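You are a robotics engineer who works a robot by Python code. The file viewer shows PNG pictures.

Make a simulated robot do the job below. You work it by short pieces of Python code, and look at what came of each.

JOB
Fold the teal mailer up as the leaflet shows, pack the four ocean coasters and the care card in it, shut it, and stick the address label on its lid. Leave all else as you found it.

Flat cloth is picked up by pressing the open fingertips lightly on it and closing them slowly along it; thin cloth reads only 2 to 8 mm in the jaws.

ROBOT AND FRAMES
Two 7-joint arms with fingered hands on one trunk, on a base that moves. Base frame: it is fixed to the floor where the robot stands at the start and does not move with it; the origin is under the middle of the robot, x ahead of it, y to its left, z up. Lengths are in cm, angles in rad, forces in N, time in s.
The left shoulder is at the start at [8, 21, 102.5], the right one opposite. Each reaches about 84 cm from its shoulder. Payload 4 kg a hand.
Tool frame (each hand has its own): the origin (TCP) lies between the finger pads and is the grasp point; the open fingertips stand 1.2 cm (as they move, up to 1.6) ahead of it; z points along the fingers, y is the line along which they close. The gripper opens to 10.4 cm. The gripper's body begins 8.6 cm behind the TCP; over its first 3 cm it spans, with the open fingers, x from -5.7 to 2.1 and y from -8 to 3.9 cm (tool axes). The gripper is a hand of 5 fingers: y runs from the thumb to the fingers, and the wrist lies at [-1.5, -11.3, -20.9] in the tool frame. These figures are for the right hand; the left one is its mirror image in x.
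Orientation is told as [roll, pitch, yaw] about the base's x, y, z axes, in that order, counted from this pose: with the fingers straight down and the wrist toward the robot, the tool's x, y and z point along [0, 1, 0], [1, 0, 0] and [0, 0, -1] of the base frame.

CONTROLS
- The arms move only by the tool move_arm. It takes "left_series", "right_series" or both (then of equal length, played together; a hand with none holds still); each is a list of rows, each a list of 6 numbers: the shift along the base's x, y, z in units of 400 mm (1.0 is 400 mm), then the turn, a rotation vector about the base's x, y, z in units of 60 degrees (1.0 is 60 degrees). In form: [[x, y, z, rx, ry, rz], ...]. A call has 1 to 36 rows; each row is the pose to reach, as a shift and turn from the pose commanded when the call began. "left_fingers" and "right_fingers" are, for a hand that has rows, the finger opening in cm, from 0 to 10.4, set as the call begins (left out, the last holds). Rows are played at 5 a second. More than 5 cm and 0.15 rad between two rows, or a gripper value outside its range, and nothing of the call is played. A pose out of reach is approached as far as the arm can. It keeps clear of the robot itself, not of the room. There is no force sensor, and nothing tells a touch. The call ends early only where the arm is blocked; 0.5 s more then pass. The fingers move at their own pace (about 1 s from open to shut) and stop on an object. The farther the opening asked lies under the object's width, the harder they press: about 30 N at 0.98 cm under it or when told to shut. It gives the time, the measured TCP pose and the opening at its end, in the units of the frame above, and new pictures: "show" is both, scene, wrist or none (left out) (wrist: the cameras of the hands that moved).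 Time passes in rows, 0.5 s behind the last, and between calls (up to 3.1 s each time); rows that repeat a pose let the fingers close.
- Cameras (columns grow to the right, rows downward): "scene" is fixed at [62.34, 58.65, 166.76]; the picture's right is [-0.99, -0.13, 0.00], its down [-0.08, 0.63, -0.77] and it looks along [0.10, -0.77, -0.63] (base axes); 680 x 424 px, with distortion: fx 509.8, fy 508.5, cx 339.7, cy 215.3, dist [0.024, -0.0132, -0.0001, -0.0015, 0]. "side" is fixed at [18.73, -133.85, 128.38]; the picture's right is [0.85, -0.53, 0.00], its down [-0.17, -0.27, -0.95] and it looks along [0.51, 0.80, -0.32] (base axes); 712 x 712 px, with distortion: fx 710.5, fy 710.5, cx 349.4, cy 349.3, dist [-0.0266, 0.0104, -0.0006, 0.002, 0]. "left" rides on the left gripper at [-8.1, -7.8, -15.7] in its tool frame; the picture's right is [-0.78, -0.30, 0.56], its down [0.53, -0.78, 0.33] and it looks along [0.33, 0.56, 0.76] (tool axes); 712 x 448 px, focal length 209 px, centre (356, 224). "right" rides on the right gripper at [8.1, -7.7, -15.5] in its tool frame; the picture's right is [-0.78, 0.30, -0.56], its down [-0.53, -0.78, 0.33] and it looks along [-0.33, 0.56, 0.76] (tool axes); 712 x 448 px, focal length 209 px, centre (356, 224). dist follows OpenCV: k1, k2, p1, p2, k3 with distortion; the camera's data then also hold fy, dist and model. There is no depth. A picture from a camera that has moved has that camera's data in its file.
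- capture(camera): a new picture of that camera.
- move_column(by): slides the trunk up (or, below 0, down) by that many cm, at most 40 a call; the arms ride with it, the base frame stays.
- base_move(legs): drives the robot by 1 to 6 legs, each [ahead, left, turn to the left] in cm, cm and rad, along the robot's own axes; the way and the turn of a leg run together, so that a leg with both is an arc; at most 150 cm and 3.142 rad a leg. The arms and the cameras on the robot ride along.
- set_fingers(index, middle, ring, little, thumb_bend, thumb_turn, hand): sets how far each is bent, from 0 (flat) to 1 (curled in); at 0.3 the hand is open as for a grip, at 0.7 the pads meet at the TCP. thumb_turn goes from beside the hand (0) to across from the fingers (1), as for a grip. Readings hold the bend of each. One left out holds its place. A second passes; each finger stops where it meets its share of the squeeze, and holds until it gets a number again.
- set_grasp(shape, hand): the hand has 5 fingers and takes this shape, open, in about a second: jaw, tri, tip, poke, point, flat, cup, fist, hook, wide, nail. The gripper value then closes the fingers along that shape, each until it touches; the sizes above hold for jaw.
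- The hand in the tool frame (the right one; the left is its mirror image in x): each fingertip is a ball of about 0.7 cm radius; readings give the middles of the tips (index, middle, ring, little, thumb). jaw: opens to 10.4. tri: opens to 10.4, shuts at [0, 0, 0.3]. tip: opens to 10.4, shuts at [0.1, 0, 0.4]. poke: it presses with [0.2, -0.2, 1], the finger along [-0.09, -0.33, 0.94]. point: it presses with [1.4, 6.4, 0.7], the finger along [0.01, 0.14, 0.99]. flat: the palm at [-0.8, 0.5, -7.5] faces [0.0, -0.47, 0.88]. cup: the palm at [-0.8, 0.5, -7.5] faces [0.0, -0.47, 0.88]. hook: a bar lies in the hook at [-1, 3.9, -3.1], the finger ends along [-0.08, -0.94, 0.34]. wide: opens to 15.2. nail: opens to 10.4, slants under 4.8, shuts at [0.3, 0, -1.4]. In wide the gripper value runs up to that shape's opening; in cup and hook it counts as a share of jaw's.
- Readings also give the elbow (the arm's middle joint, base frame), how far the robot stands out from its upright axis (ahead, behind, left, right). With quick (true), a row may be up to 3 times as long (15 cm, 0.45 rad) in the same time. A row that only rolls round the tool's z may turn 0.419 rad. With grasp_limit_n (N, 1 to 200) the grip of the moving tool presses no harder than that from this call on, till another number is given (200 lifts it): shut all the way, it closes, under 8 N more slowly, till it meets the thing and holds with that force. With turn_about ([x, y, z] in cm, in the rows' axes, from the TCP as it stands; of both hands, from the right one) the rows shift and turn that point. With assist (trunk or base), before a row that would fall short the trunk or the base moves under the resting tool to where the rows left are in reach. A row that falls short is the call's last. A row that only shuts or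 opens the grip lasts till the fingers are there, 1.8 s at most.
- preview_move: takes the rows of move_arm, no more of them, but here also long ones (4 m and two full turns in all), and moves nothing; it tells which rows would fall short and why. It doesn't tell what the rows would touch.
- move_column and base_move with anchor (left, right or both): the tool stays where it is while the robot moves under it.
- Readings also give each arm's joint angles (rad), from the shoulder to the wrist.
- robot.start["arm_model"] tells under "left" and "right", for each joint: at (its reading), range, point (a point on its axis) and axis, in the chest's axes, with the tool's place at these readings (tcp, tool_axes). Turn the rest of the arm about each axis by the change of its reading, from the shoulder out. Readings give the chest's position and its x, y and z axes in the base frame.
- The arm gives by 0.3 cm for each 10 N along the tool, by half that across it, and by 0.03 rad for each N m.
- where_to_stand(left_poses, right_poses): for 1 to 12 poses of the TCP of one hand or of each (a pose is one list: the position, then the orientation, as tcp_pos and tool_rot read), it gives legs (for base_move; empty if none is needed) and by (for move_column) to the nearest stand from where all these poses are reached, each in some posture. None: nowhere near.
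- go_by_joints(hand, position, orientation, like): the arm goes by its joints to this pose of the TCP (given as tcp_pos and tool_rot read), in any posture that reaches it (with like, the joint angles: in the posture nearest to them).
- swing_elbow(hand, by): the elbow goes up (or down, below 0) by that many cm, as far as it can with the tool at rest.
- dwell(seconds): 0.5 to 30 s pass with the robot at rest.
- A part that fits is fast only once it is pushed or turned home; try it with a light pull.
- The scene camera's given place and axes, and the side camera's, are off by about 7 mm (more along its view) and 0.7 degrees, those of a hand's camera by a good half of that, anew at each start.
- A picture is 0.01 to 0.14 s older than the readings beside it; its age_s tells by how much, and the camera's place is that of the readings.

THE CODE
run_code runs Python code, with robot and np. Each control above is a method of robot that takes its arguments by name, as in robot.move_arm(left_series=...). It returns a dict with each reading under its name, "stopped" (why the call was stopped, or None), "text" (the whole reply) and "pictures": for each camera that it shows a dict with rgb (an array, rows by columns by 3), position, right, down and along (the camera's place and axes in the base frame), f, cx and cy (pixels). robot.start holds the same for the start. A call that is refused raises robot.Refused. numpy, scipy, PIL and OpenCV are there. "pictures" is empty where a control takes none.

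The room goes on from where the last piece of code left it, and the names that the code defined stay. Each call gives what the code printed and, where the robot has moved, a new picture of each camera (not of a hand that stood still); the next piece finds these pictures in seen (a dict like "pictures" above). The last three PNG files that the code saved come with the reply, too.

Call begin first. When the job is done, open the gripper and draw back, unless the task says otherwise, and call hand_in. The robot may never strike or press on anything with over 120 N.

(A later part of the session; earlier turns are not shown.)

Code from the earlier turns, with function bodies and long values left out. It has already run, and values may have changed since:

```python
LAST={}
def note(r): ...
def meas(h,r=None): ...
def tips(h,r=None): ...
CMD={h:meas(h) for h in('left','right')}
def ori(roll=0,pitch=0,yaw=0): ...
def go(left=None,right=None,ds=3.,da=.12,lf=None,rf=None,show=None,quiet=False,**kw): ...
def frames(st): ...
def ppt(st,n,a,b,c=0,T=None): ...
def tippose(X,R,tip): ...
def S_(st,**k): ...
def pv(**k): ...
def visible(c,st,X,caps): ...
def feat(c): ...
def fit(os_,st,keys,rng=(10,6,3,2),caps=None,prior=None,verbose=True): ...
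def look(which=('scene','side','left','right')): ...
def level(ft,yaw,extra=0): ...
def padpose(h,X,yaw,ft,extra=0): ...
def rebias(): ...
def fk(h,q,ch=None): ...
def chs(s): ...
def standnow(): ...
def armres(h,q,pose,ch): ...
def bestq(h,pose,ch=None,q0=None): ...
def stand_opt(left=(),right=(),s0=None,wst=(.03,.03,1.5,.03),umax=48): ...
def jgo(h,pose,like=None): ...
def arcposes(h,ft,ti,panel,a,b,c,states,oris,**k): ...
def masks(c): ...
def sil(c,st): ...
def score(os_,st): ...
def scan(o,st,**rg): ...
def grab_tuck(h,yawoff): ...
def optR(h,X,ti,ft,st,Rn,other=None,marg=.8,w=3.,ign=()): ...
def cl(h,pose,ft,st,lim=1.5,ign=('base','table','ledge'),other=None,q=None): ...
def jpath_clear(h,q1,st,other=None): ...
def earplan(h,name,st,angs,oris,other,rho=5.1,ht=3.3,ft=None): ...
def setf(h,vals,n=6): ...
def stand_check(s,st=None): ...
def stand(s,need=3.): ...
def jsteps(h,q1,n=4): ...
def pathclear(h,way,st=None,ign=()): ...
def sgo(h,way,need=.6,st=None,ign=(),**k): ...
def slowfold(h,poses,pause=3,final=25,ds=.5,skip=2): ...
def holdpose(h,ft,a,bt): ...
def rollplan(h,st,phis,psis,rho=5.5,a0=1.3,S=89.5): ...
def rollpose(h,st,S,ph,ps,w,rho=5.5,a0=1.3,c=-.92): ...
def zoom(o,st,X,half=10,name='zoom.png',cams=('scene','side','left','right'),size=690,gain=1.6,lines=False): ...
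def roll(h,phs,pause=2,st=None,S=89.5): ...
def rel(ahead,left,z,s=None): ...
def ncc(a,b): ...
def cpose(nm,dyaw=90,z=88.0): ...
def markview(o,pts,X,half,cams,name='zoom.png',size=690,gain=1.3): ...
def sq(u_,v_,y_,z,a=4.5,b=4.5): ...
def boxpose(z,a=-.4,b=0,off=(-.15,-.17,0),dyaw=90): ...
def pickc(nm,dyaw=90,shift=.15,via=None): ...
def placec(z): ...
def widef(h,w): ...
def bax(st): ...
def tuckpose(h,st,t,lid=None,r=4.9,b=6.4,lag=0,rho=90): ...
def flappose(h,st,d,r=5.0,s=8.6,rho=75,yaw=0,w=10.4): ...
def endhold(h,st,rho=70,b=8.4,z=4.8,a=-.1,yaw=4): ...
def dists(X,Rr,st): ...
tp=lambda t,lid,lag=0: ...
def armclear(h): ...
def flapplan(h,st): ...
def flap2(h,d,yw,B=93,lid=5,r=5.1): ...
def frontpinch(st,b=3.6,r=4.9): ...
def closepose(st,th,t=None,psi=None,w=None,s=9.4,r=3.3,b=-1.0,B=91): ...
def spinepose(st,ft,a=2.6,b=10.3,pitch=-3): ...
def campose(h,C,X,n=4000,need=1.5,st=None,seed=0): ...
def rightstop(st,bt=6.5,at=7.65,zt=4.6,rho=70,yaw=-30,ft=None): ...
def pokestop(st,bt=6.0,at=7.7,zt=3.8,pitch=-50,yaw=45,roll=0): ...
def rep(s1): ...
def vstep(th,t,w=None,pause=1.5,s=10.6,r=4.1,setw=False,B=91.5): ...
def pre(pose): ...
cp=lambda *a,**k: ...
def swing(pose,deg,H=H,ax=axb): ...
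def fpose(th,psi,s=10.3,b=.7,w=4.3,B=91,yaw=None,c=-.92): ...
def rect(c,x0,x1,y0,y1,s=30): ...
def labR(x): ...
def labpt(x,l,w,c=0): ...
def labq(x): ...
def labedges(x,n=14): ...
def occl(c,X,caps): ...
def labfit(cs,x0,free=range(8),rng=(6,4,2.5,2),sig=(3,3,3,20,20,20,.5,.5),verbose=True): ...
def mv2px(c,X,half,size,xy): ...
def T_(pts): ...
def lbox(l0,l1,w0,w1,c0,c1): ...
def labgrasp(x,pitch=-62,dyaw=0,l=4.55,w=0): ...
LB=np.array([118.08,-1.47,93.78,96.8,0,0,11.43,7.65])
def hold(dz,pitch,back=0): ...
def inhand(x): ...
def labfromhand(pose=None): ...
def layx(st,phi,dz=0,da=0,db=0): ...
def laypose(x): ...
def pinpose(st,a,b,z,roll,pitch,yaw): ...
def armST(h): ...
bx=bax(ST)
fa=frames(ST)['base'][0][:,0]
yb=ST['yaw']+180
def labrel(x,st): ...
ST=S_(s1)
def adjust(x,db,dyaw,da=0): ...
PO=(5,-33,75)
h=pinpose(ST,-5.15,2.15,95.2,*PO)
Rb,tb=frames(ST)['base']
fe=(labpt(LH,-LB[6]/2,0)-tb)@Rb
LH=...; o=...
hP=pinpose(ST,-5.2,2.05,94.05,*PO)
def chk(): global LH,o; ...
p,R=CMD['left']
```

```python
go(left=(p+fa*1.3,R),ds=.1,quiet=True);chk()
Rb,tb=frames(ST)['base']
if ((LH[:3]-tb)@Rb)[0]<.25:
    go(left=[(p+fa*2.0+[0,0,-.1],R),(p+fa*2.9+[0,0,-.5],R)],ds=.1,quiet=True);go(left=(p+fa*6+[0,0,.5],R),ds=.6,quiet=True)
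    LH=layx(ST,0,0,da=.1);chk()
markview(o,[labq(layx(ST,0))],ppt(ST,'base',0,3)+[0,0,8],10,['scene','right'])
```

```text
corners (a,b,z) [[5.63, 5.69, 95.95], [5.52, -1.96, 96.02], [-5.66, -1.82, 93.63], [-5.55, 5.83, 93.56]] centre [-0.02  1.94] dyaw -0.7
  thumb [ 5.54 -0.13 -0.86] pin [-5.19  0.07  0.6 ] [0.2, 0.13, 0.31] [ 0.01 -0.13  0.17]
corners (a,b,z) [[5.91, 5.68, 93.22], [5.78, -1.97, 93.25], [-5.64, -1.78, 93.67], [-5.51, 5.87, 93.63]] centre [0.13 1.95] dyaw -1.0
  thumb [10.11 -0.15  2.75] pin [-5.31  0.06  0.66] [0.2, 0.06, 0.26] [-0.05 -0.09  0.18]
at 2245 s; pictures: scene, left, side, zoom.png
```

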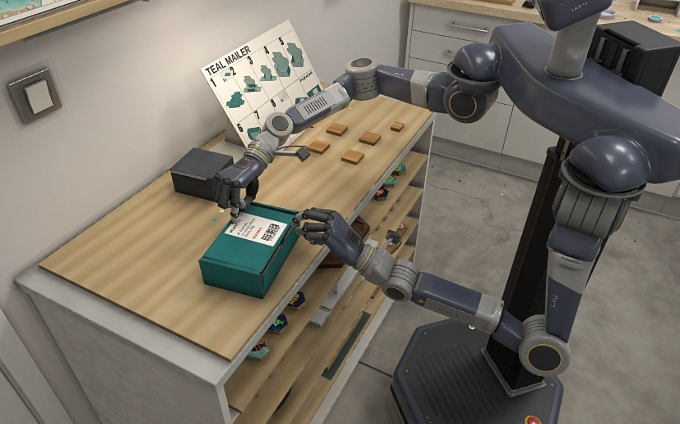

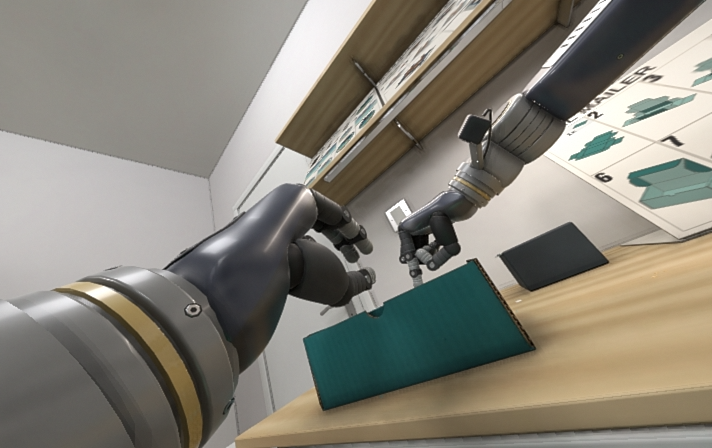

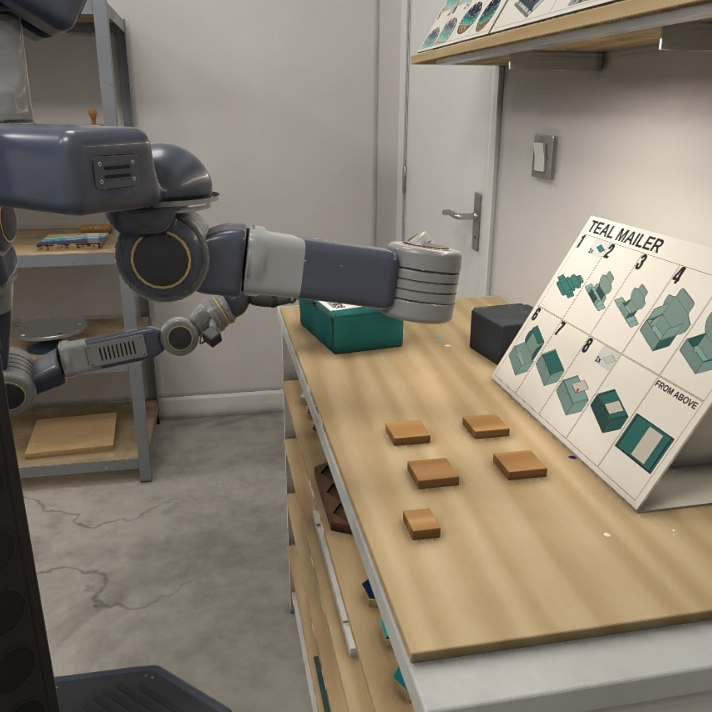

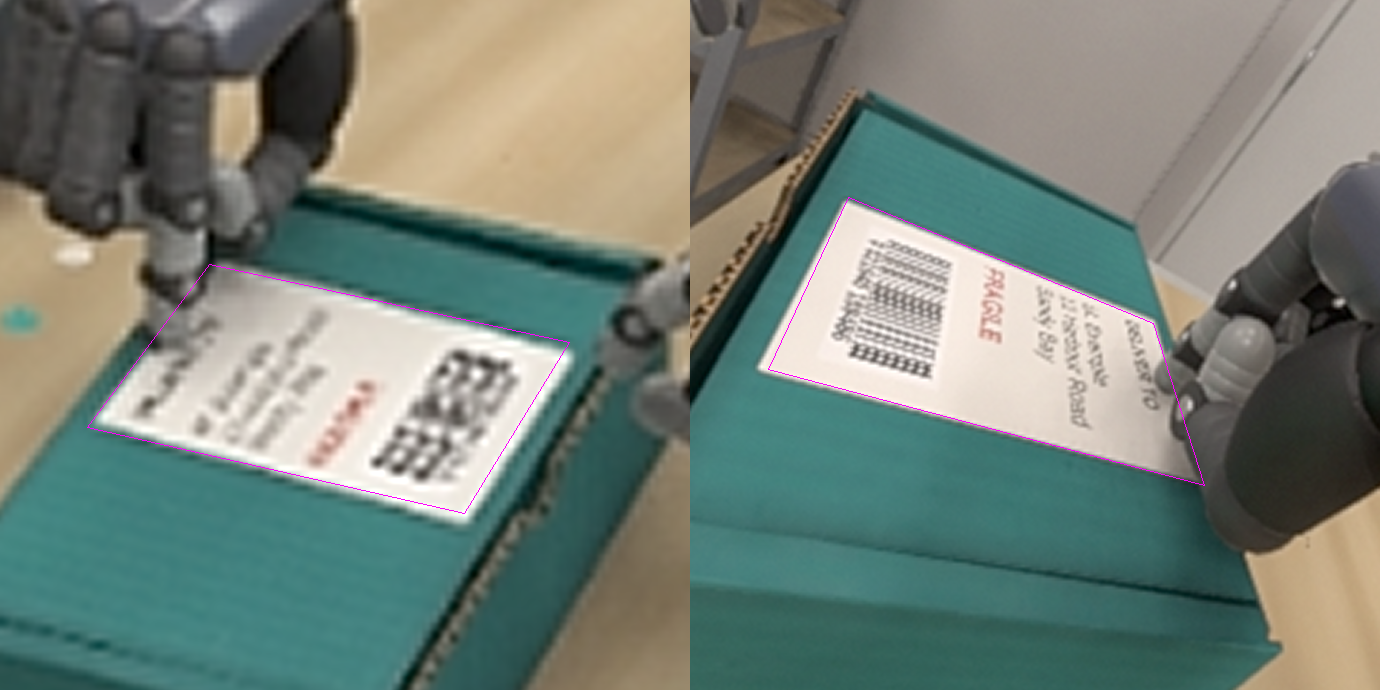

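```python
hP2=pinpose(ST,-5.2,2.05,93.85,*PO);go(right=hP2,ds=.1,quiet=True);note(robot.dwell(seconds=2));print((meas('right')[0]-hP2[0]).round(2),LAST['right_fingertips'][0],cl('right',meas('right'),np.array(LAST['right_fingertips']),ST,lim=1.5))
go(right=[(hP2[0]+[0,0,.8],hP2[1])],ds=.15,quiet=True);go(right=(hP2[0]+[0,0,4],hP2[1]),ds=.8,quiet=True)
vw=pinpose(ST,-9,14,104,15,-10,60);print(pathclear('right',[vw],ST));sgo('right',[vw],st=ST,ds=1.5);print(armST('right'))
go(left=CMD['left'],lf=0,quiet=True,grasp_limit_n=20);note(robot.dwell(seconds=1))
def presspose(a,b,z,pitch=-3):
    X=ppt(ST,'base',a,b);X[2]=z;return tippose(X,ori(0,pitch,yb),[0,.1,.4])
p,R=CMD['left']
way=[(p+[0,0,5],R),presspose(6,2,101,-40),presspose(.1,2,98)]
print(pathclear('left',way,ST));pv(left=way);sgo('left',way,st=ST,ds=1.5,quiet=False);print(armST('left'),LAST['left_fingertips'])
o=look();LH=labfit([o['scene'],o['right'],o['left'],o['side']],LH,free=range(6));s1=fit(o,ST,['u','v','yaw','lid','B'],rng=(3,2));labrel(LH,s1)
markview(o,[labq(layx(s1,0,-.1))],ppt(ST,'base',0,1)+[0,0,7],12,['scene','side','left','right'])
```

```text
[-0.1  -0.1   0.24] [0.23, 0.32, 0.41] t0/lid:0.1 t0/B:0.9 p4/Ip:1.4 p4/Pp:1.4 p4/dp:1.4 p4/lid:1.4 m4/lid:1.4 m0/lid:1.5
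(4.0, 'wrist', 'leaf', '7/7')
[(4.04, 'wrist', 'leaf'), (5.91, 'fore', 'leaf')]
(3.9, 't0', 'lid', '15/15')
every row is in reach
left tcp [91.8  10.37 98.47] err [ 0.08 -0.02  0.08] rot err 0.4 w 0.02 q [-0.34, 1.208, -0.326, 1.0, 0.333, -1.459, 0.045]
[] [[-1.0, 0.54, 0.35], [0.97, -0.24, -0.05], [2.41, -0.49, -6.56], [3.71, -0.59, -6.93], [-0.11, 0.44, -0.04]]
label [  91.85   10.33   93.37 -171.47    2.32   -0.17   11.43    7.65] med 0.25 [51, 51, 44, 55]
u=91.6(0.0) v=12.4(0.0) yaw=-170.7(0.1) lid=87.7(0.2) B=91.7(0.2) | med 0.50 n 994
corners (a,b,z) [[5.87, 5.82, 93.13], [5.77, -1.83, 93.15], [-5.65, -1.68, 93.61], [-5.55, 5.97, 93.59]] centre [0.11 2.07] dyaw -0.8
at 2258 s; pictures: scene, right, left, side, zoom.png
```

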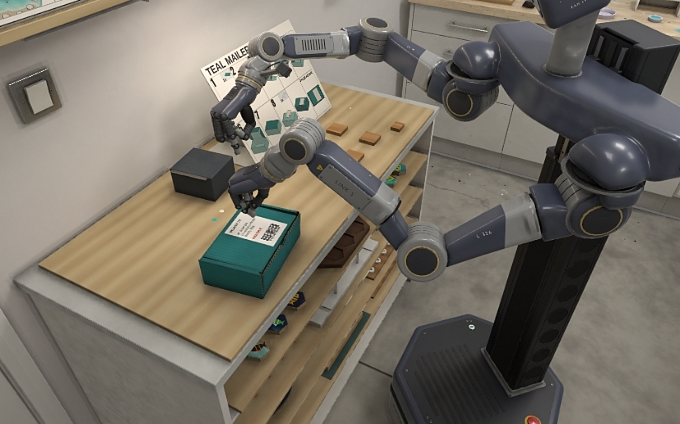

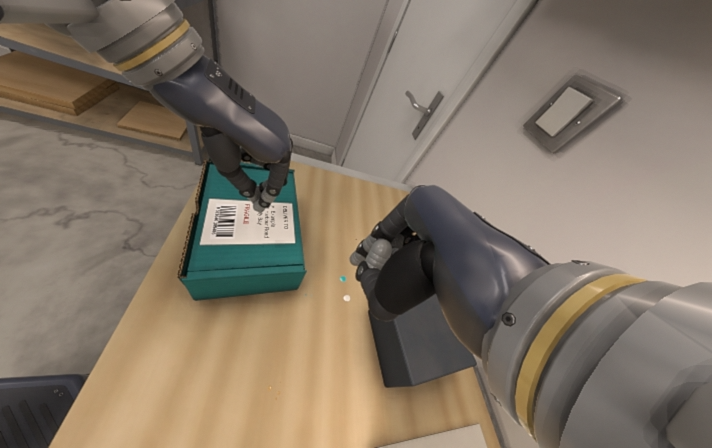

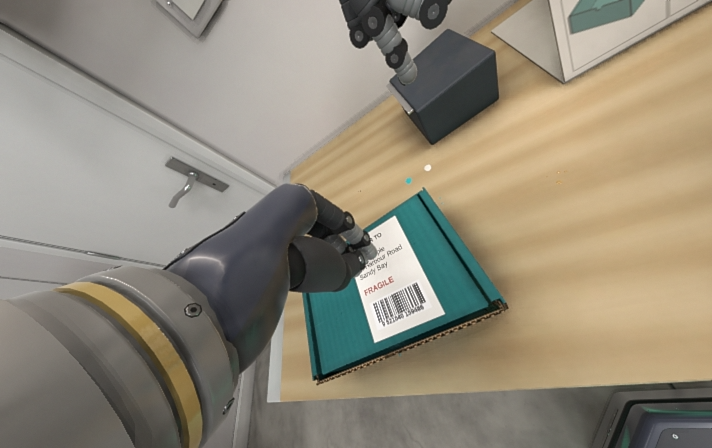

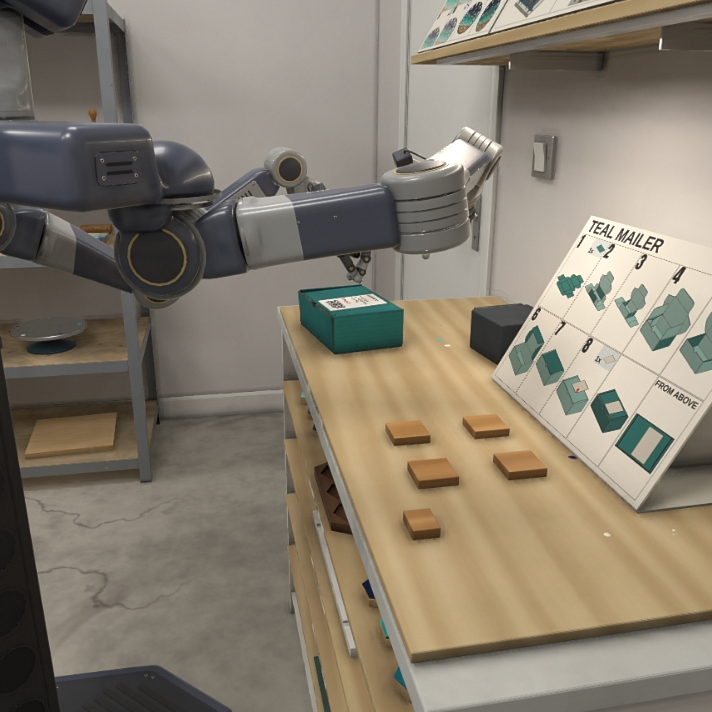

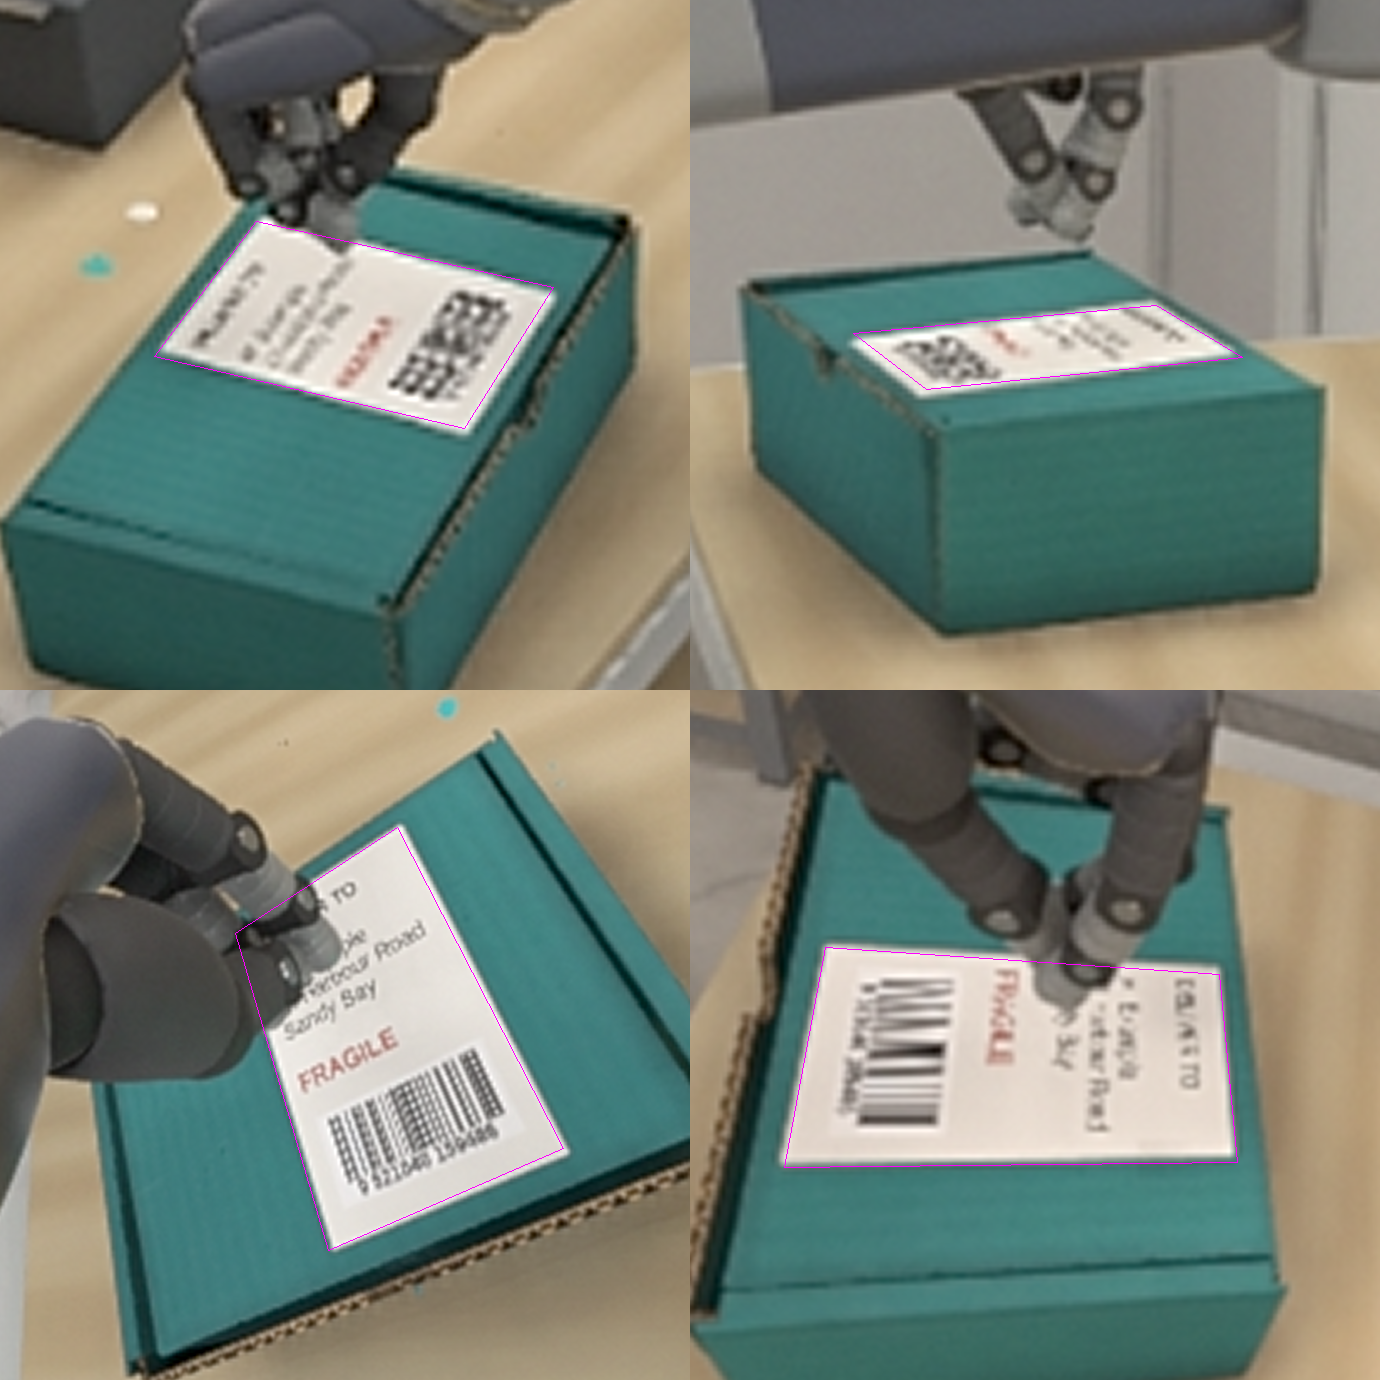

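```python
ST=S_(s1)
note(robot.set_grasp(shape='jaw',hand='left'));go(left=CMD['left'],lf=1.4,quiet=True);note(robot.dwell(seconds=1));print(LAST['left_fingertips'])
def press(a,b,depth=.4,t=2,pitch=-3):
    z0=94.25-.03*a
    P0=presspose(a,b+.3,z0+1.5,pitch);go(left=P0,ds=1,quiet=True)
    go(left=presspose(a,b+.3,z0+.3,pitch),ds=.3,quiet=True);e0=(meas('left')[0]-CMD['left'][0])[2]
    go(left=presspose(a,b+.3,z0-depth,pitch),ds=.1,quiet=True);note(robot.dwell(seconds=t))
    print((a,b),'e0 %.2f'%e0,'err',(meas('left')[0]-CMD['left'][0]).round(2),'tip z',tips('left')[[0,1,4],2].round(2),np.array(LAST['left_fingertips'])[[0,1,4],1].round(2))
    go(left=presspose(a,b+.3,z0+.4,pitch),ds=.2,quiet=True);go(left=P0,ds=.6,quiet=True)
press(0,2,.4,3)
o=look();LH=labfit([o['scene'],o['right'],o['left'],o['side']],LH,free=range(6));s1=fit(o,ST,['u','v','yaw','lid','B'],rng=(3,2));labrel(LH,s1)
zoom(o,None,ppt(ST,'base',0,1)+[0,0,7],half=12,gain=1.2)
```

```text
[[-0.65, 1.44, 0.44], [1.12, 1.36, 0.45], [2.75, 1.49, 0.09], [4.24, 1.71, -1.17], [0.0, -1.43, 0.36]]
(0, 2) e0 0.01 err [0.14 0.05 0.47] tip z [94.46 94.34 94.27] [ 1.28  1.36 -1.43]
label [  91.86   10.34   93.33 -171.39    2.43   -0.02   11.43    7.65] med 0.26 [42, 47, 39, 55]
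u=91.6(0.0) v=12.4(0.0) yaw=-170.7(0.1) lid=88.2(0.2) B=91.8(0.1) | med 0.48 n 887
corners (a,b,z) [[5.85, 5.82, 93.08], [5.76, -1.82, 93.08], [-5.66, -1.69, 93.57], [-5.57, 5.96, 93.57]] centre [0.09 2.07] dyaw -0.7
at 2271 s; pictures: scene, left, side, zoom.png
```

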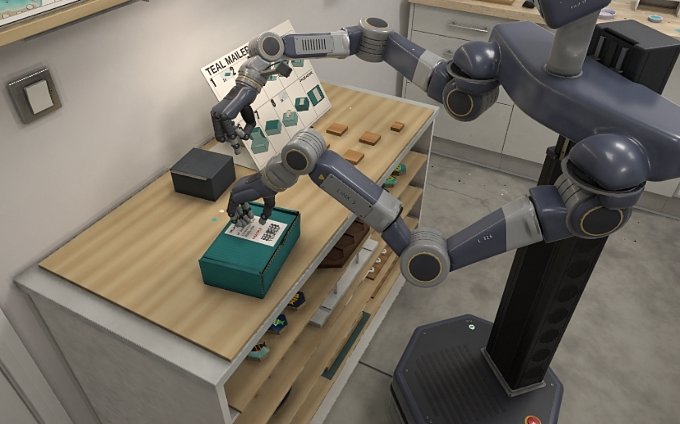

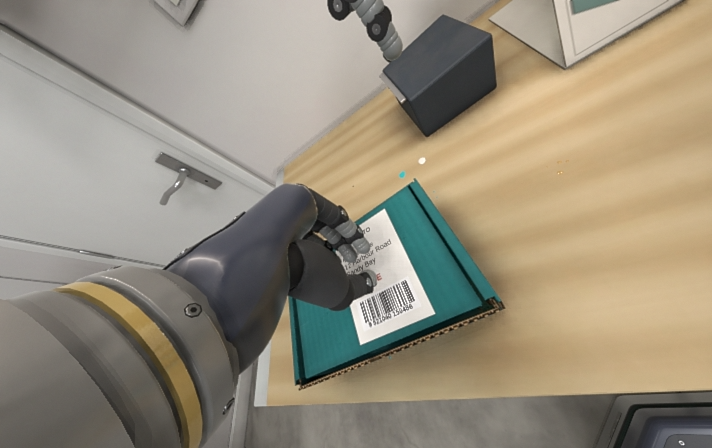

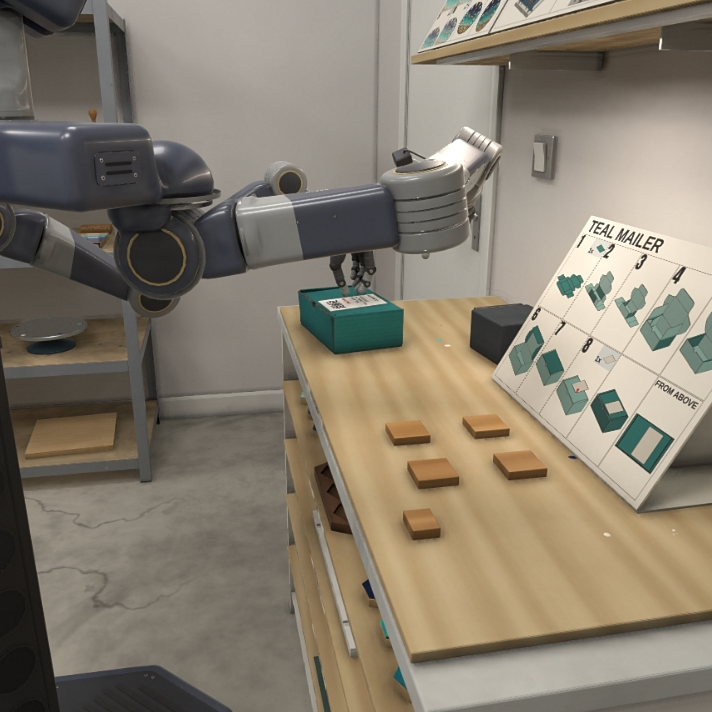

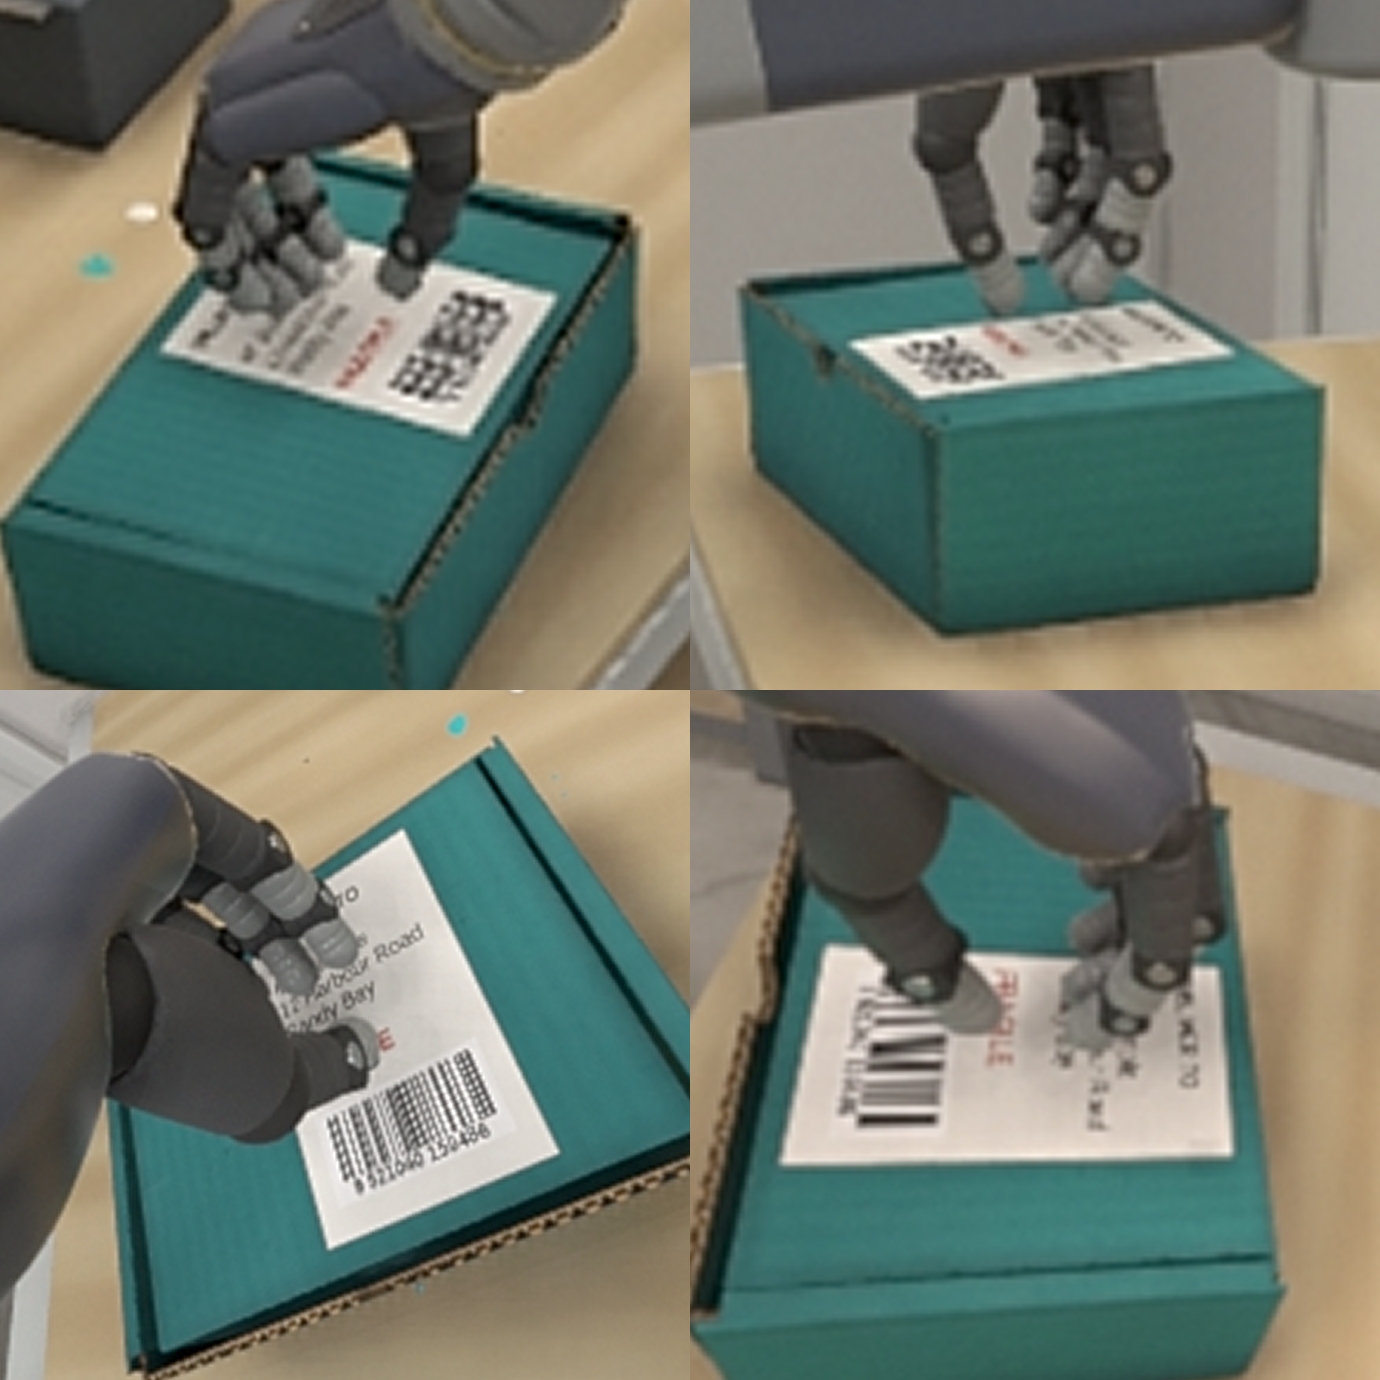

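```python
for a,b in ((-3.2,.1),(-3.2,3.9),(0,4),(3.2,3.9),(3.2,.1),(0,0)):
    press(a,b,.25,1.5)
go(left=presspose(2,2,100),ds=1,quiet=True)
o=look();LH=labfit([o['scene'],o['right'],o['left'],o['side']],LH,free=range(6));s1=fit(o,ST,['u','v','yaw','lid','B'],rng=(3,2));labrel(LH,s1)
zoom(o,None,ppt(ST,'base',0,1)+[0,0,7],half=12,gain=1.2)
```

```text
(-3.2, 0.1) e0 0.12 err [-0.03 -0.08  0.27] tip z [94.47 94.39 94.36] [ 1.45  1.36 -1.52]
(-3.2, 3.9) e0 0.12 err [ 0.09 -0.02  0.42] tip z [94.62 94.53 94.58] [ 1.45  1.36 -1.49]
(0, 4) e0 -0.00 err [-0.14  0.04  0.28] tip z [94.38 94.29 94.3 ] [ 1.45  1.36 -1.51]
(3.2, 3.9) e0 0.04 err [0.05 0.02 0.15] tip z [94.16 94.07 94.08] [ 1.45  1.36 -1.51]
(3.2, 0.1) e0 -0.03 err [-0.   -0.03  0.22] tip z [94.23 94.14 94.06] [ 1.45  1.36 -1.46]
(0, 0) e0 0.06 err [-0.06 -0.06  0.26] tip z [94.36 94.27 94.29] [ 1.45  1.36 -1.52]
label [  91.84   10.43   93.35 -171.34    2.55   -0.6    11.43    7.65] med 0.26 [53, 56, 44, 55]
u=91.6(0.0) v=12.4(0.0) yaw=-170.5(0.1) lid=87.7(0.2) B=91.8(0.1) | med 0.50 n 1011
corners (a,b,z) [[5.85, 5.77, 93.06], [5.74, -1.88, 93.14], [-5.67, -1.72, 93.65], [-5.57, 5.93, 93.56]] centre [0.09 2.03] dyaw -0.8
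at 2315 s; pictures: scene, left, side, zoom.png
```

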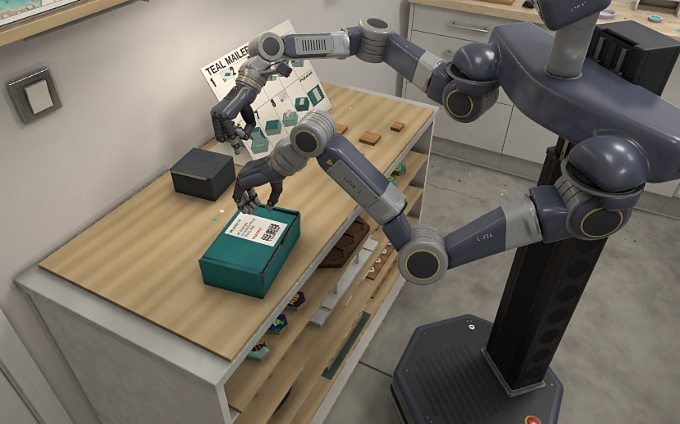

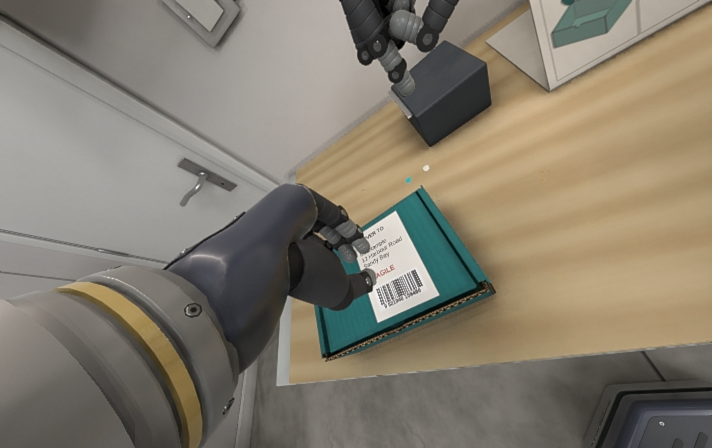

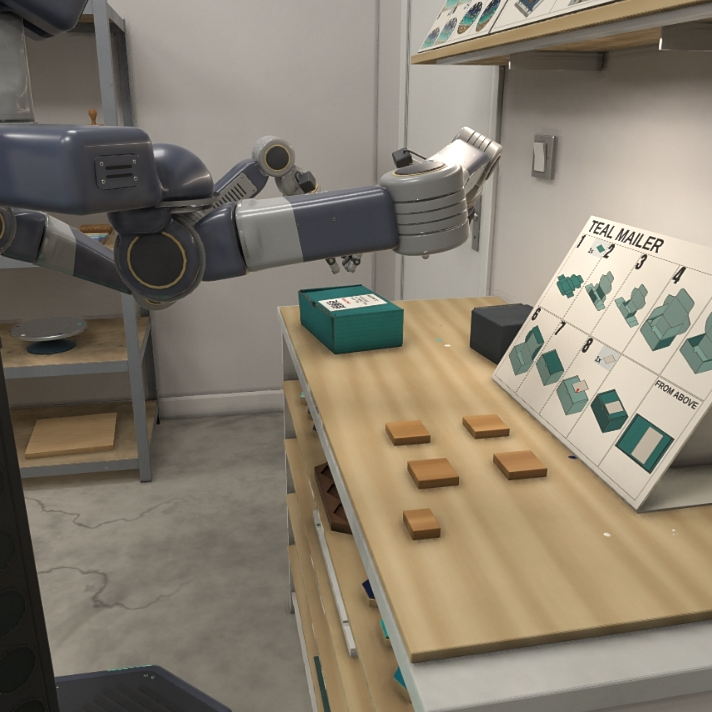

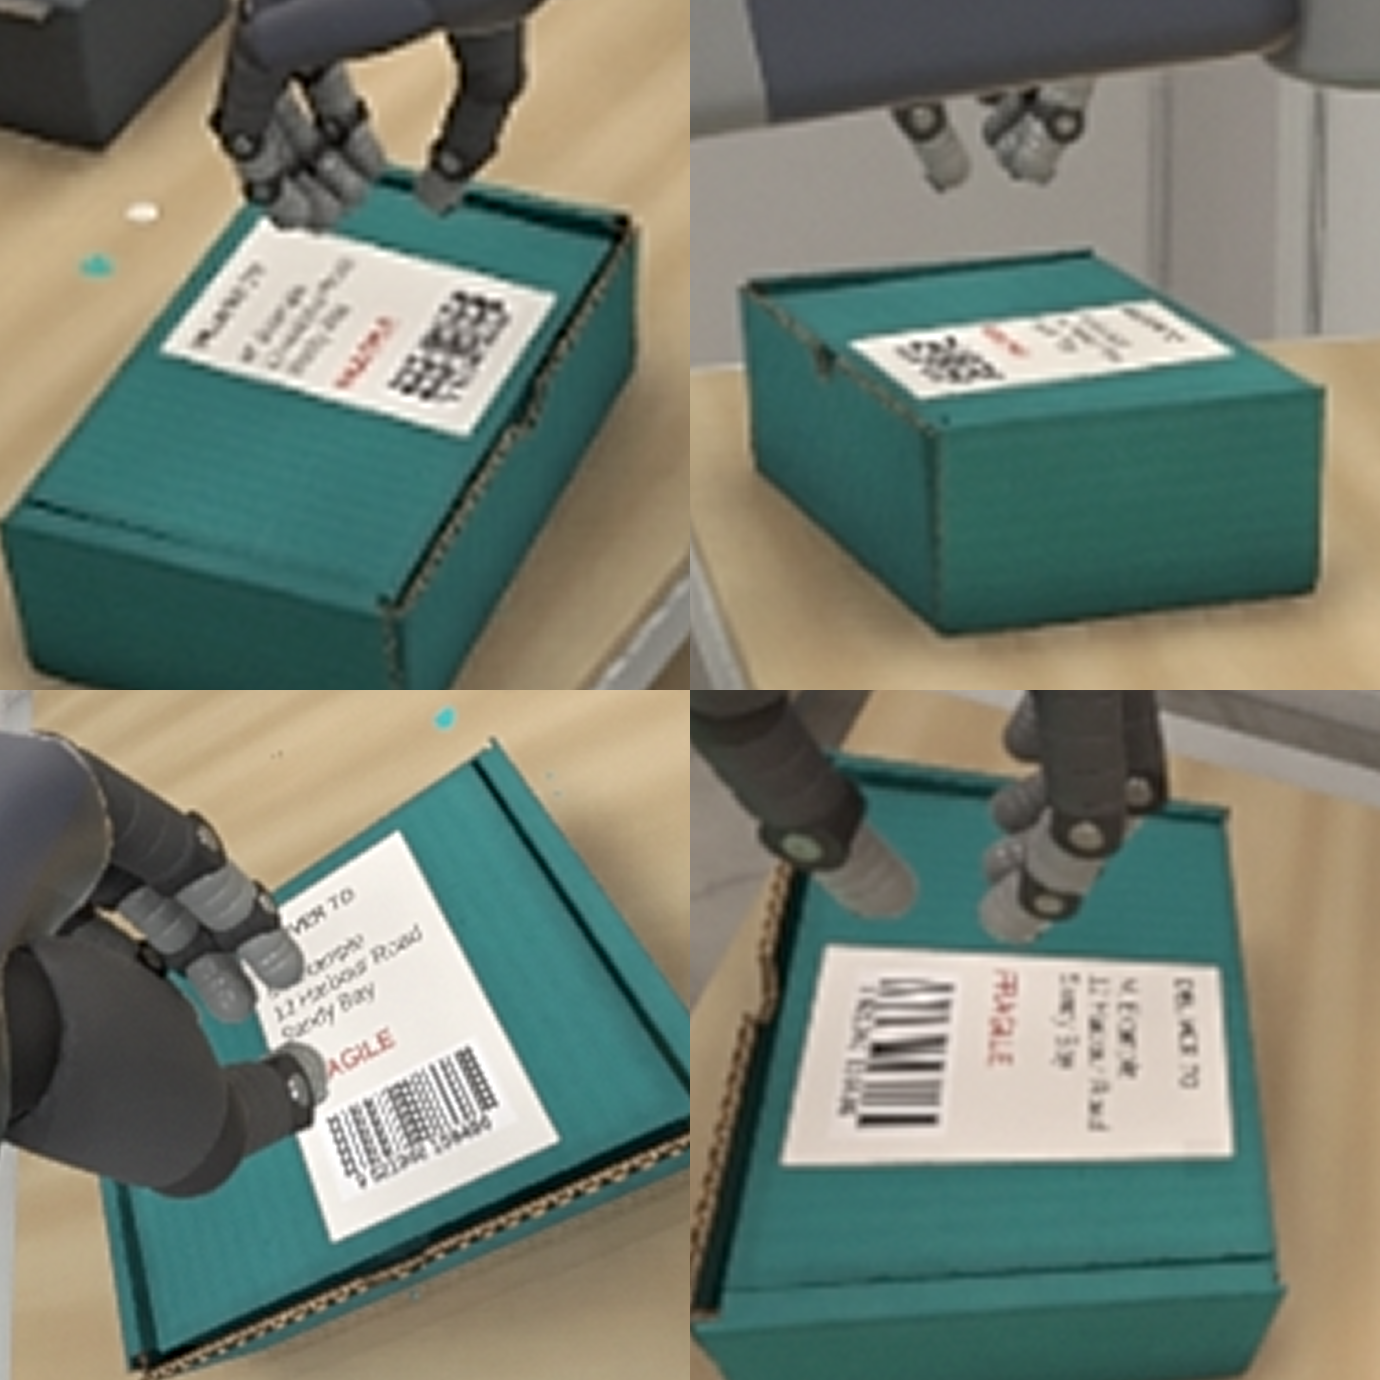

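```python
p,R=CMD['left'];sgo('left',[(p+[0,0,5],R),(p+fa*14-bx*14+[0,0,9],ori(0,-15,yb))],st=ST)
way=[pinpose(ST,-3,5,99,*PO),pinpose(ST,-2,2,95.2,*PO)]
print(pathclear('right',way,ST));sgo('right',way,st=ST,ds=1,need=.5);print(armST('right'))
o=look();L0=labfit([o['scene'],o['right'],o['left']],LH,free=range(6));s0=fit(o,ST,['u','v','yaw'],rng=(3,2));labrel(L0,s0)
hT=pinpose(ST,-2,2,94.0,*PO);go(right=hT,ds=.15,quiet=True);note(robot.dwell(seconds=.5))
print((meas('right')[0]-hT[0]).round(2),tips('right')[0].round(2),LAST['right_fingertips'][0],cl('right',meas('right'),np.array(LAST['right_fingertips']),ST,lim=1.5))
go(right=(hT[0]+bx*.7,hT[1]),ds=.1,quiet=True);print((meas('right')[0]-CMD['right'][0]).round(2),tips('right')[0].round(2),LAST['right_fingertips'][0])
p,R=CMD['right'];go(right=(p+[0,0,1.2],R),ds=.2,quiet=True)
o=look();L1=labfit([o['scene'],o['right'],o['left']],L0,free=range(6));s1=fit(o,s0,['u','v','yaw'],rng=(4,3,2));labrel(L1,s1)
zoom(o,None,ppt(ST,'base',0,1)+[0,0,7],half=12,gain=1.2)
```

```text
(1.2, 't0', 'lid', '9/9')
[(9.03, 'wrist', 'Pp'), (9.03, 'wrist', 'Sp')]
label [  91.89   10.45   93.42 -171.16    2.01   -0.23   11.43    7.65] med 0.25 [36, 35, 47]
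u=91.6(0.0) v=12.5(0.0) yaw=-170.4(0.1) | med 0.51 n 786
corners (a,b,z) [[5.85, 5.8, 93.2], [5.76, -1.85, 93.23], [-5.66, -1.71, 93.63], [-5.57, 5.94, 93.6]] centre [0.1  2.05] dyaw -0.7
[-0.11 -0.02  0.02] [93.72 10.8  94.09] [0.29, 0.1, 0.29] t0/lid:0.0 m0/lid:1.3 p4/lid:1.3 p4/Ip:1.3 p4/Pp:1.3 p4/dp:1.3 m4/lid:1.4
[-0.07  0.    0.09] [93.95  9.99 94.01] [0.2, -0.1, 0.34]
label [  91.89   10.41   93.34 -171.27    2.48   -0.32   11.43    7.65] med 0.22 [38, 36, 47]
u=91.6(0.0) v=12.5(0.0) yaw=-170.4(0.1) | med 0.50 n 784
corners (a,b,z) [[5.83, 5.82, 93.07], [5.72, -1.83, 93.11], [-5.7, -1.66, 93.6], [-5.59, 5.98, 93.56]] centre [0.07 2.08] dyaw -0.8
at 2328 s; pictures: scene, right, left, side, zoom.png
```

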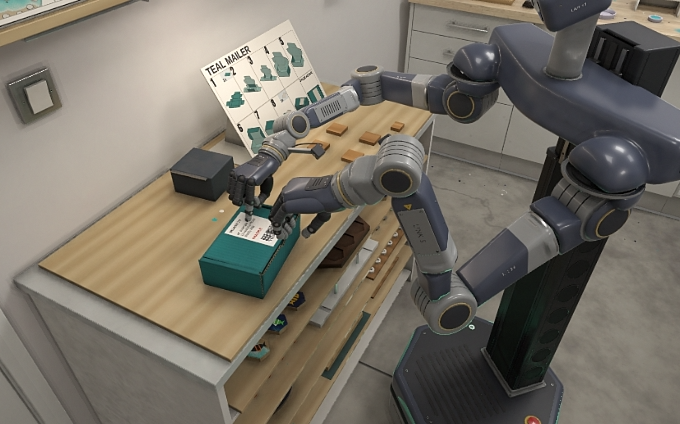

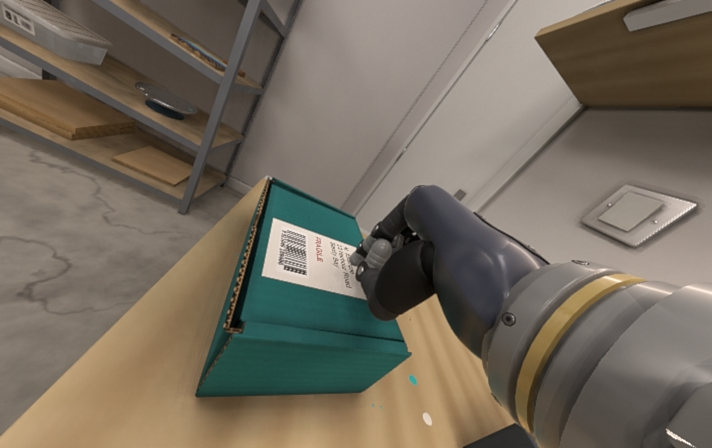

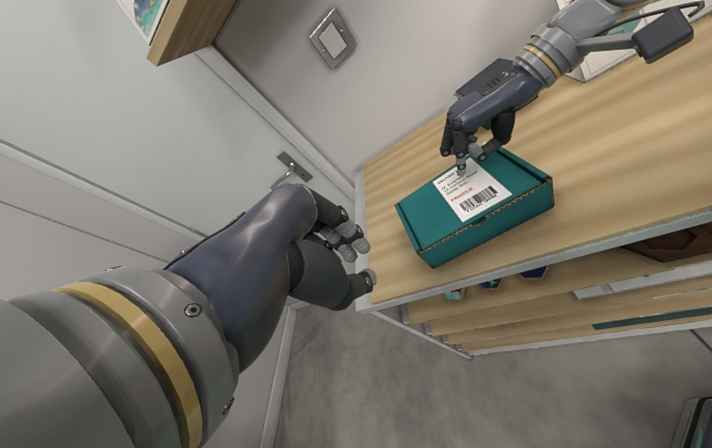

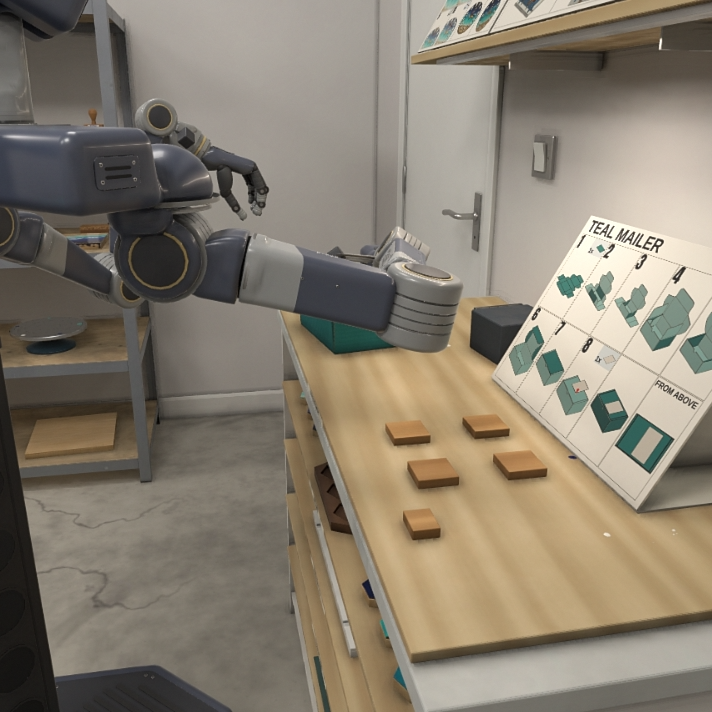

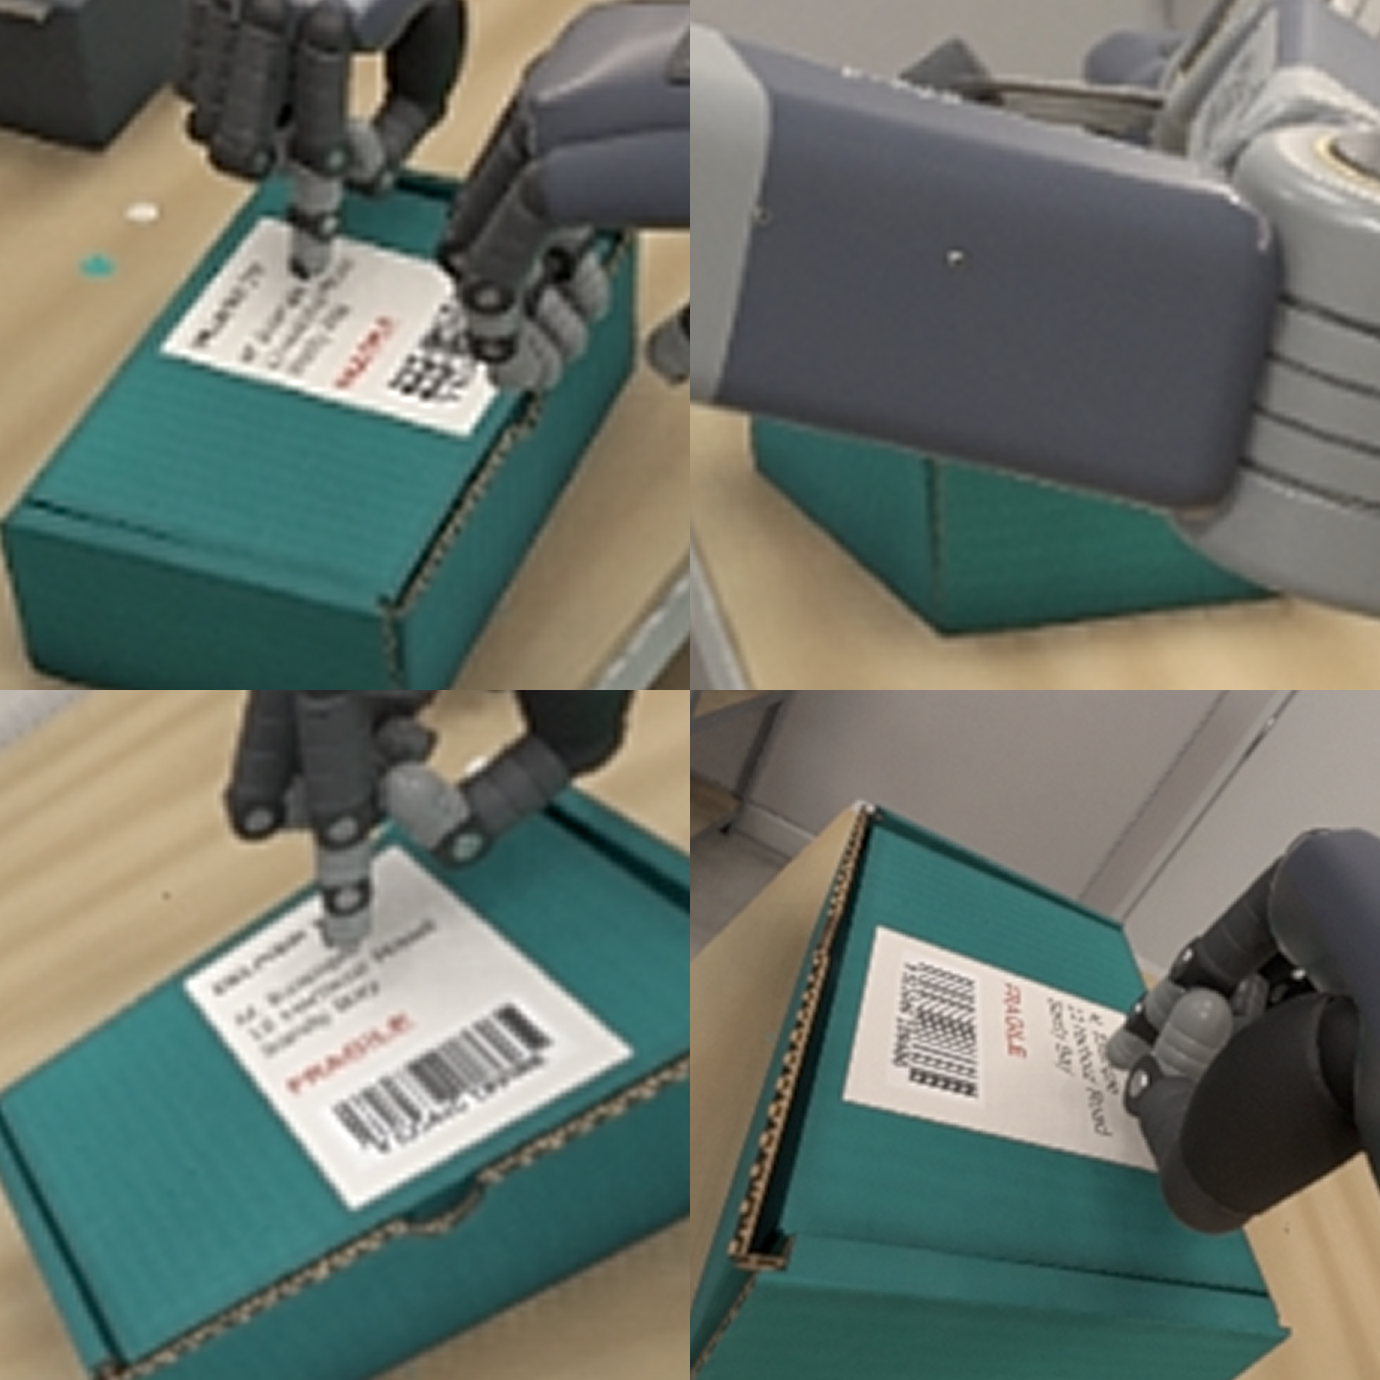

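```python
hT=pinpose(ST,-2,2,93.72,*PO);go(right=(hT[0]+[0,0,1.2],hT[1]),ds=.4,quiet=True);go(right=hT,ds=.15,quiet=True);note(robot.dwell(seconds=.5))
print((meas('right')[0]-hT[0]).round(2),tips('right')[0].round(2),LAST['right_fingertips'][0],cl('right',meas('right'),np.array(LAST['right_fingertips']),ST,lim=1.5))
go(right=(hT[0]+bx*.8,hT[1]),ds=.1,quiet=True);print((meas('right')[0]-CMD['right'][0]).round(2),tips('right')[0].round(2),LAST['right_fingertips'][0])
o=look();L1=labfit([o['scene'],o['right'],o['left']],L0,free=range(6));s1=fit(o,s0,['u','v','yaw'],rng=(4,3,2));labrel(L1,s1)
p,R=CMD['right'];go(right=(p+[0,0,1.5],R),ds=.2,quiet=True)
o=look();L1=labfit([o['scene'],o['right'],o['left']],L1,free=range(6));s1=fit(o,s1,['u','v','yaw'],rng=(4,3,2));labrel(L1,s1);print(s1['u']-s0['u'],s1['v']-s0['v'],s1['yaw']-s0['yaw'])
```

```text
[-0.14 -0.07  0.24] [93.86 10.74 94.  ] [0.13, 0.09, 0.31] t0/lid:-0.1 m0/lid:1.2 p4/Ip:1.2 p4/Pp:1.2 p4/lid:1.2 p4/dp:1.3 m4/lid:1.3 t4/lid:1.4
[-0.11  0.02  0.18] [94.02 10.04 93.94] [0.13, 0.09, 0.31]
label [  91.89   10.44   93.39 -171.15    2.21   -0.31   11.43    7.65] med 0.22 [30, 34, 43]
u=91.6(0.0) v=12.5(0.0) yaw=-170.4(0.1) | med 0.53 n 745
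corners (a,b,z) [[5.85, 5.83, 93.15], [5.76, -1.82, 93.19], [-5.66, -1.68, 93.63], [-5.57, 5.97, 93.59]] centre [0.09 2.08] dyaw -0.7
label [  91.9    10.45   93.41 -171.25    2.05   -0.22   11.43    7.65] med 0.25 [38, 36, 47]
u=91.7(0.0) v=12.5(0.0) yaw=-170.4(0.1) | med 0.52 n 792
corners (a,b,z) [[5.86, 5.83, 93.19], [5.76, -1.82, 93.22], [-5.67, -1.66, 93.63], [-5.56, 5.99, 93.6]] centre [0.1  2.08] dyaw -0.8
0.006552648330298894 0.03304682104850265 0.00512630626329269
at 2334 s; pictures: scene, side
```

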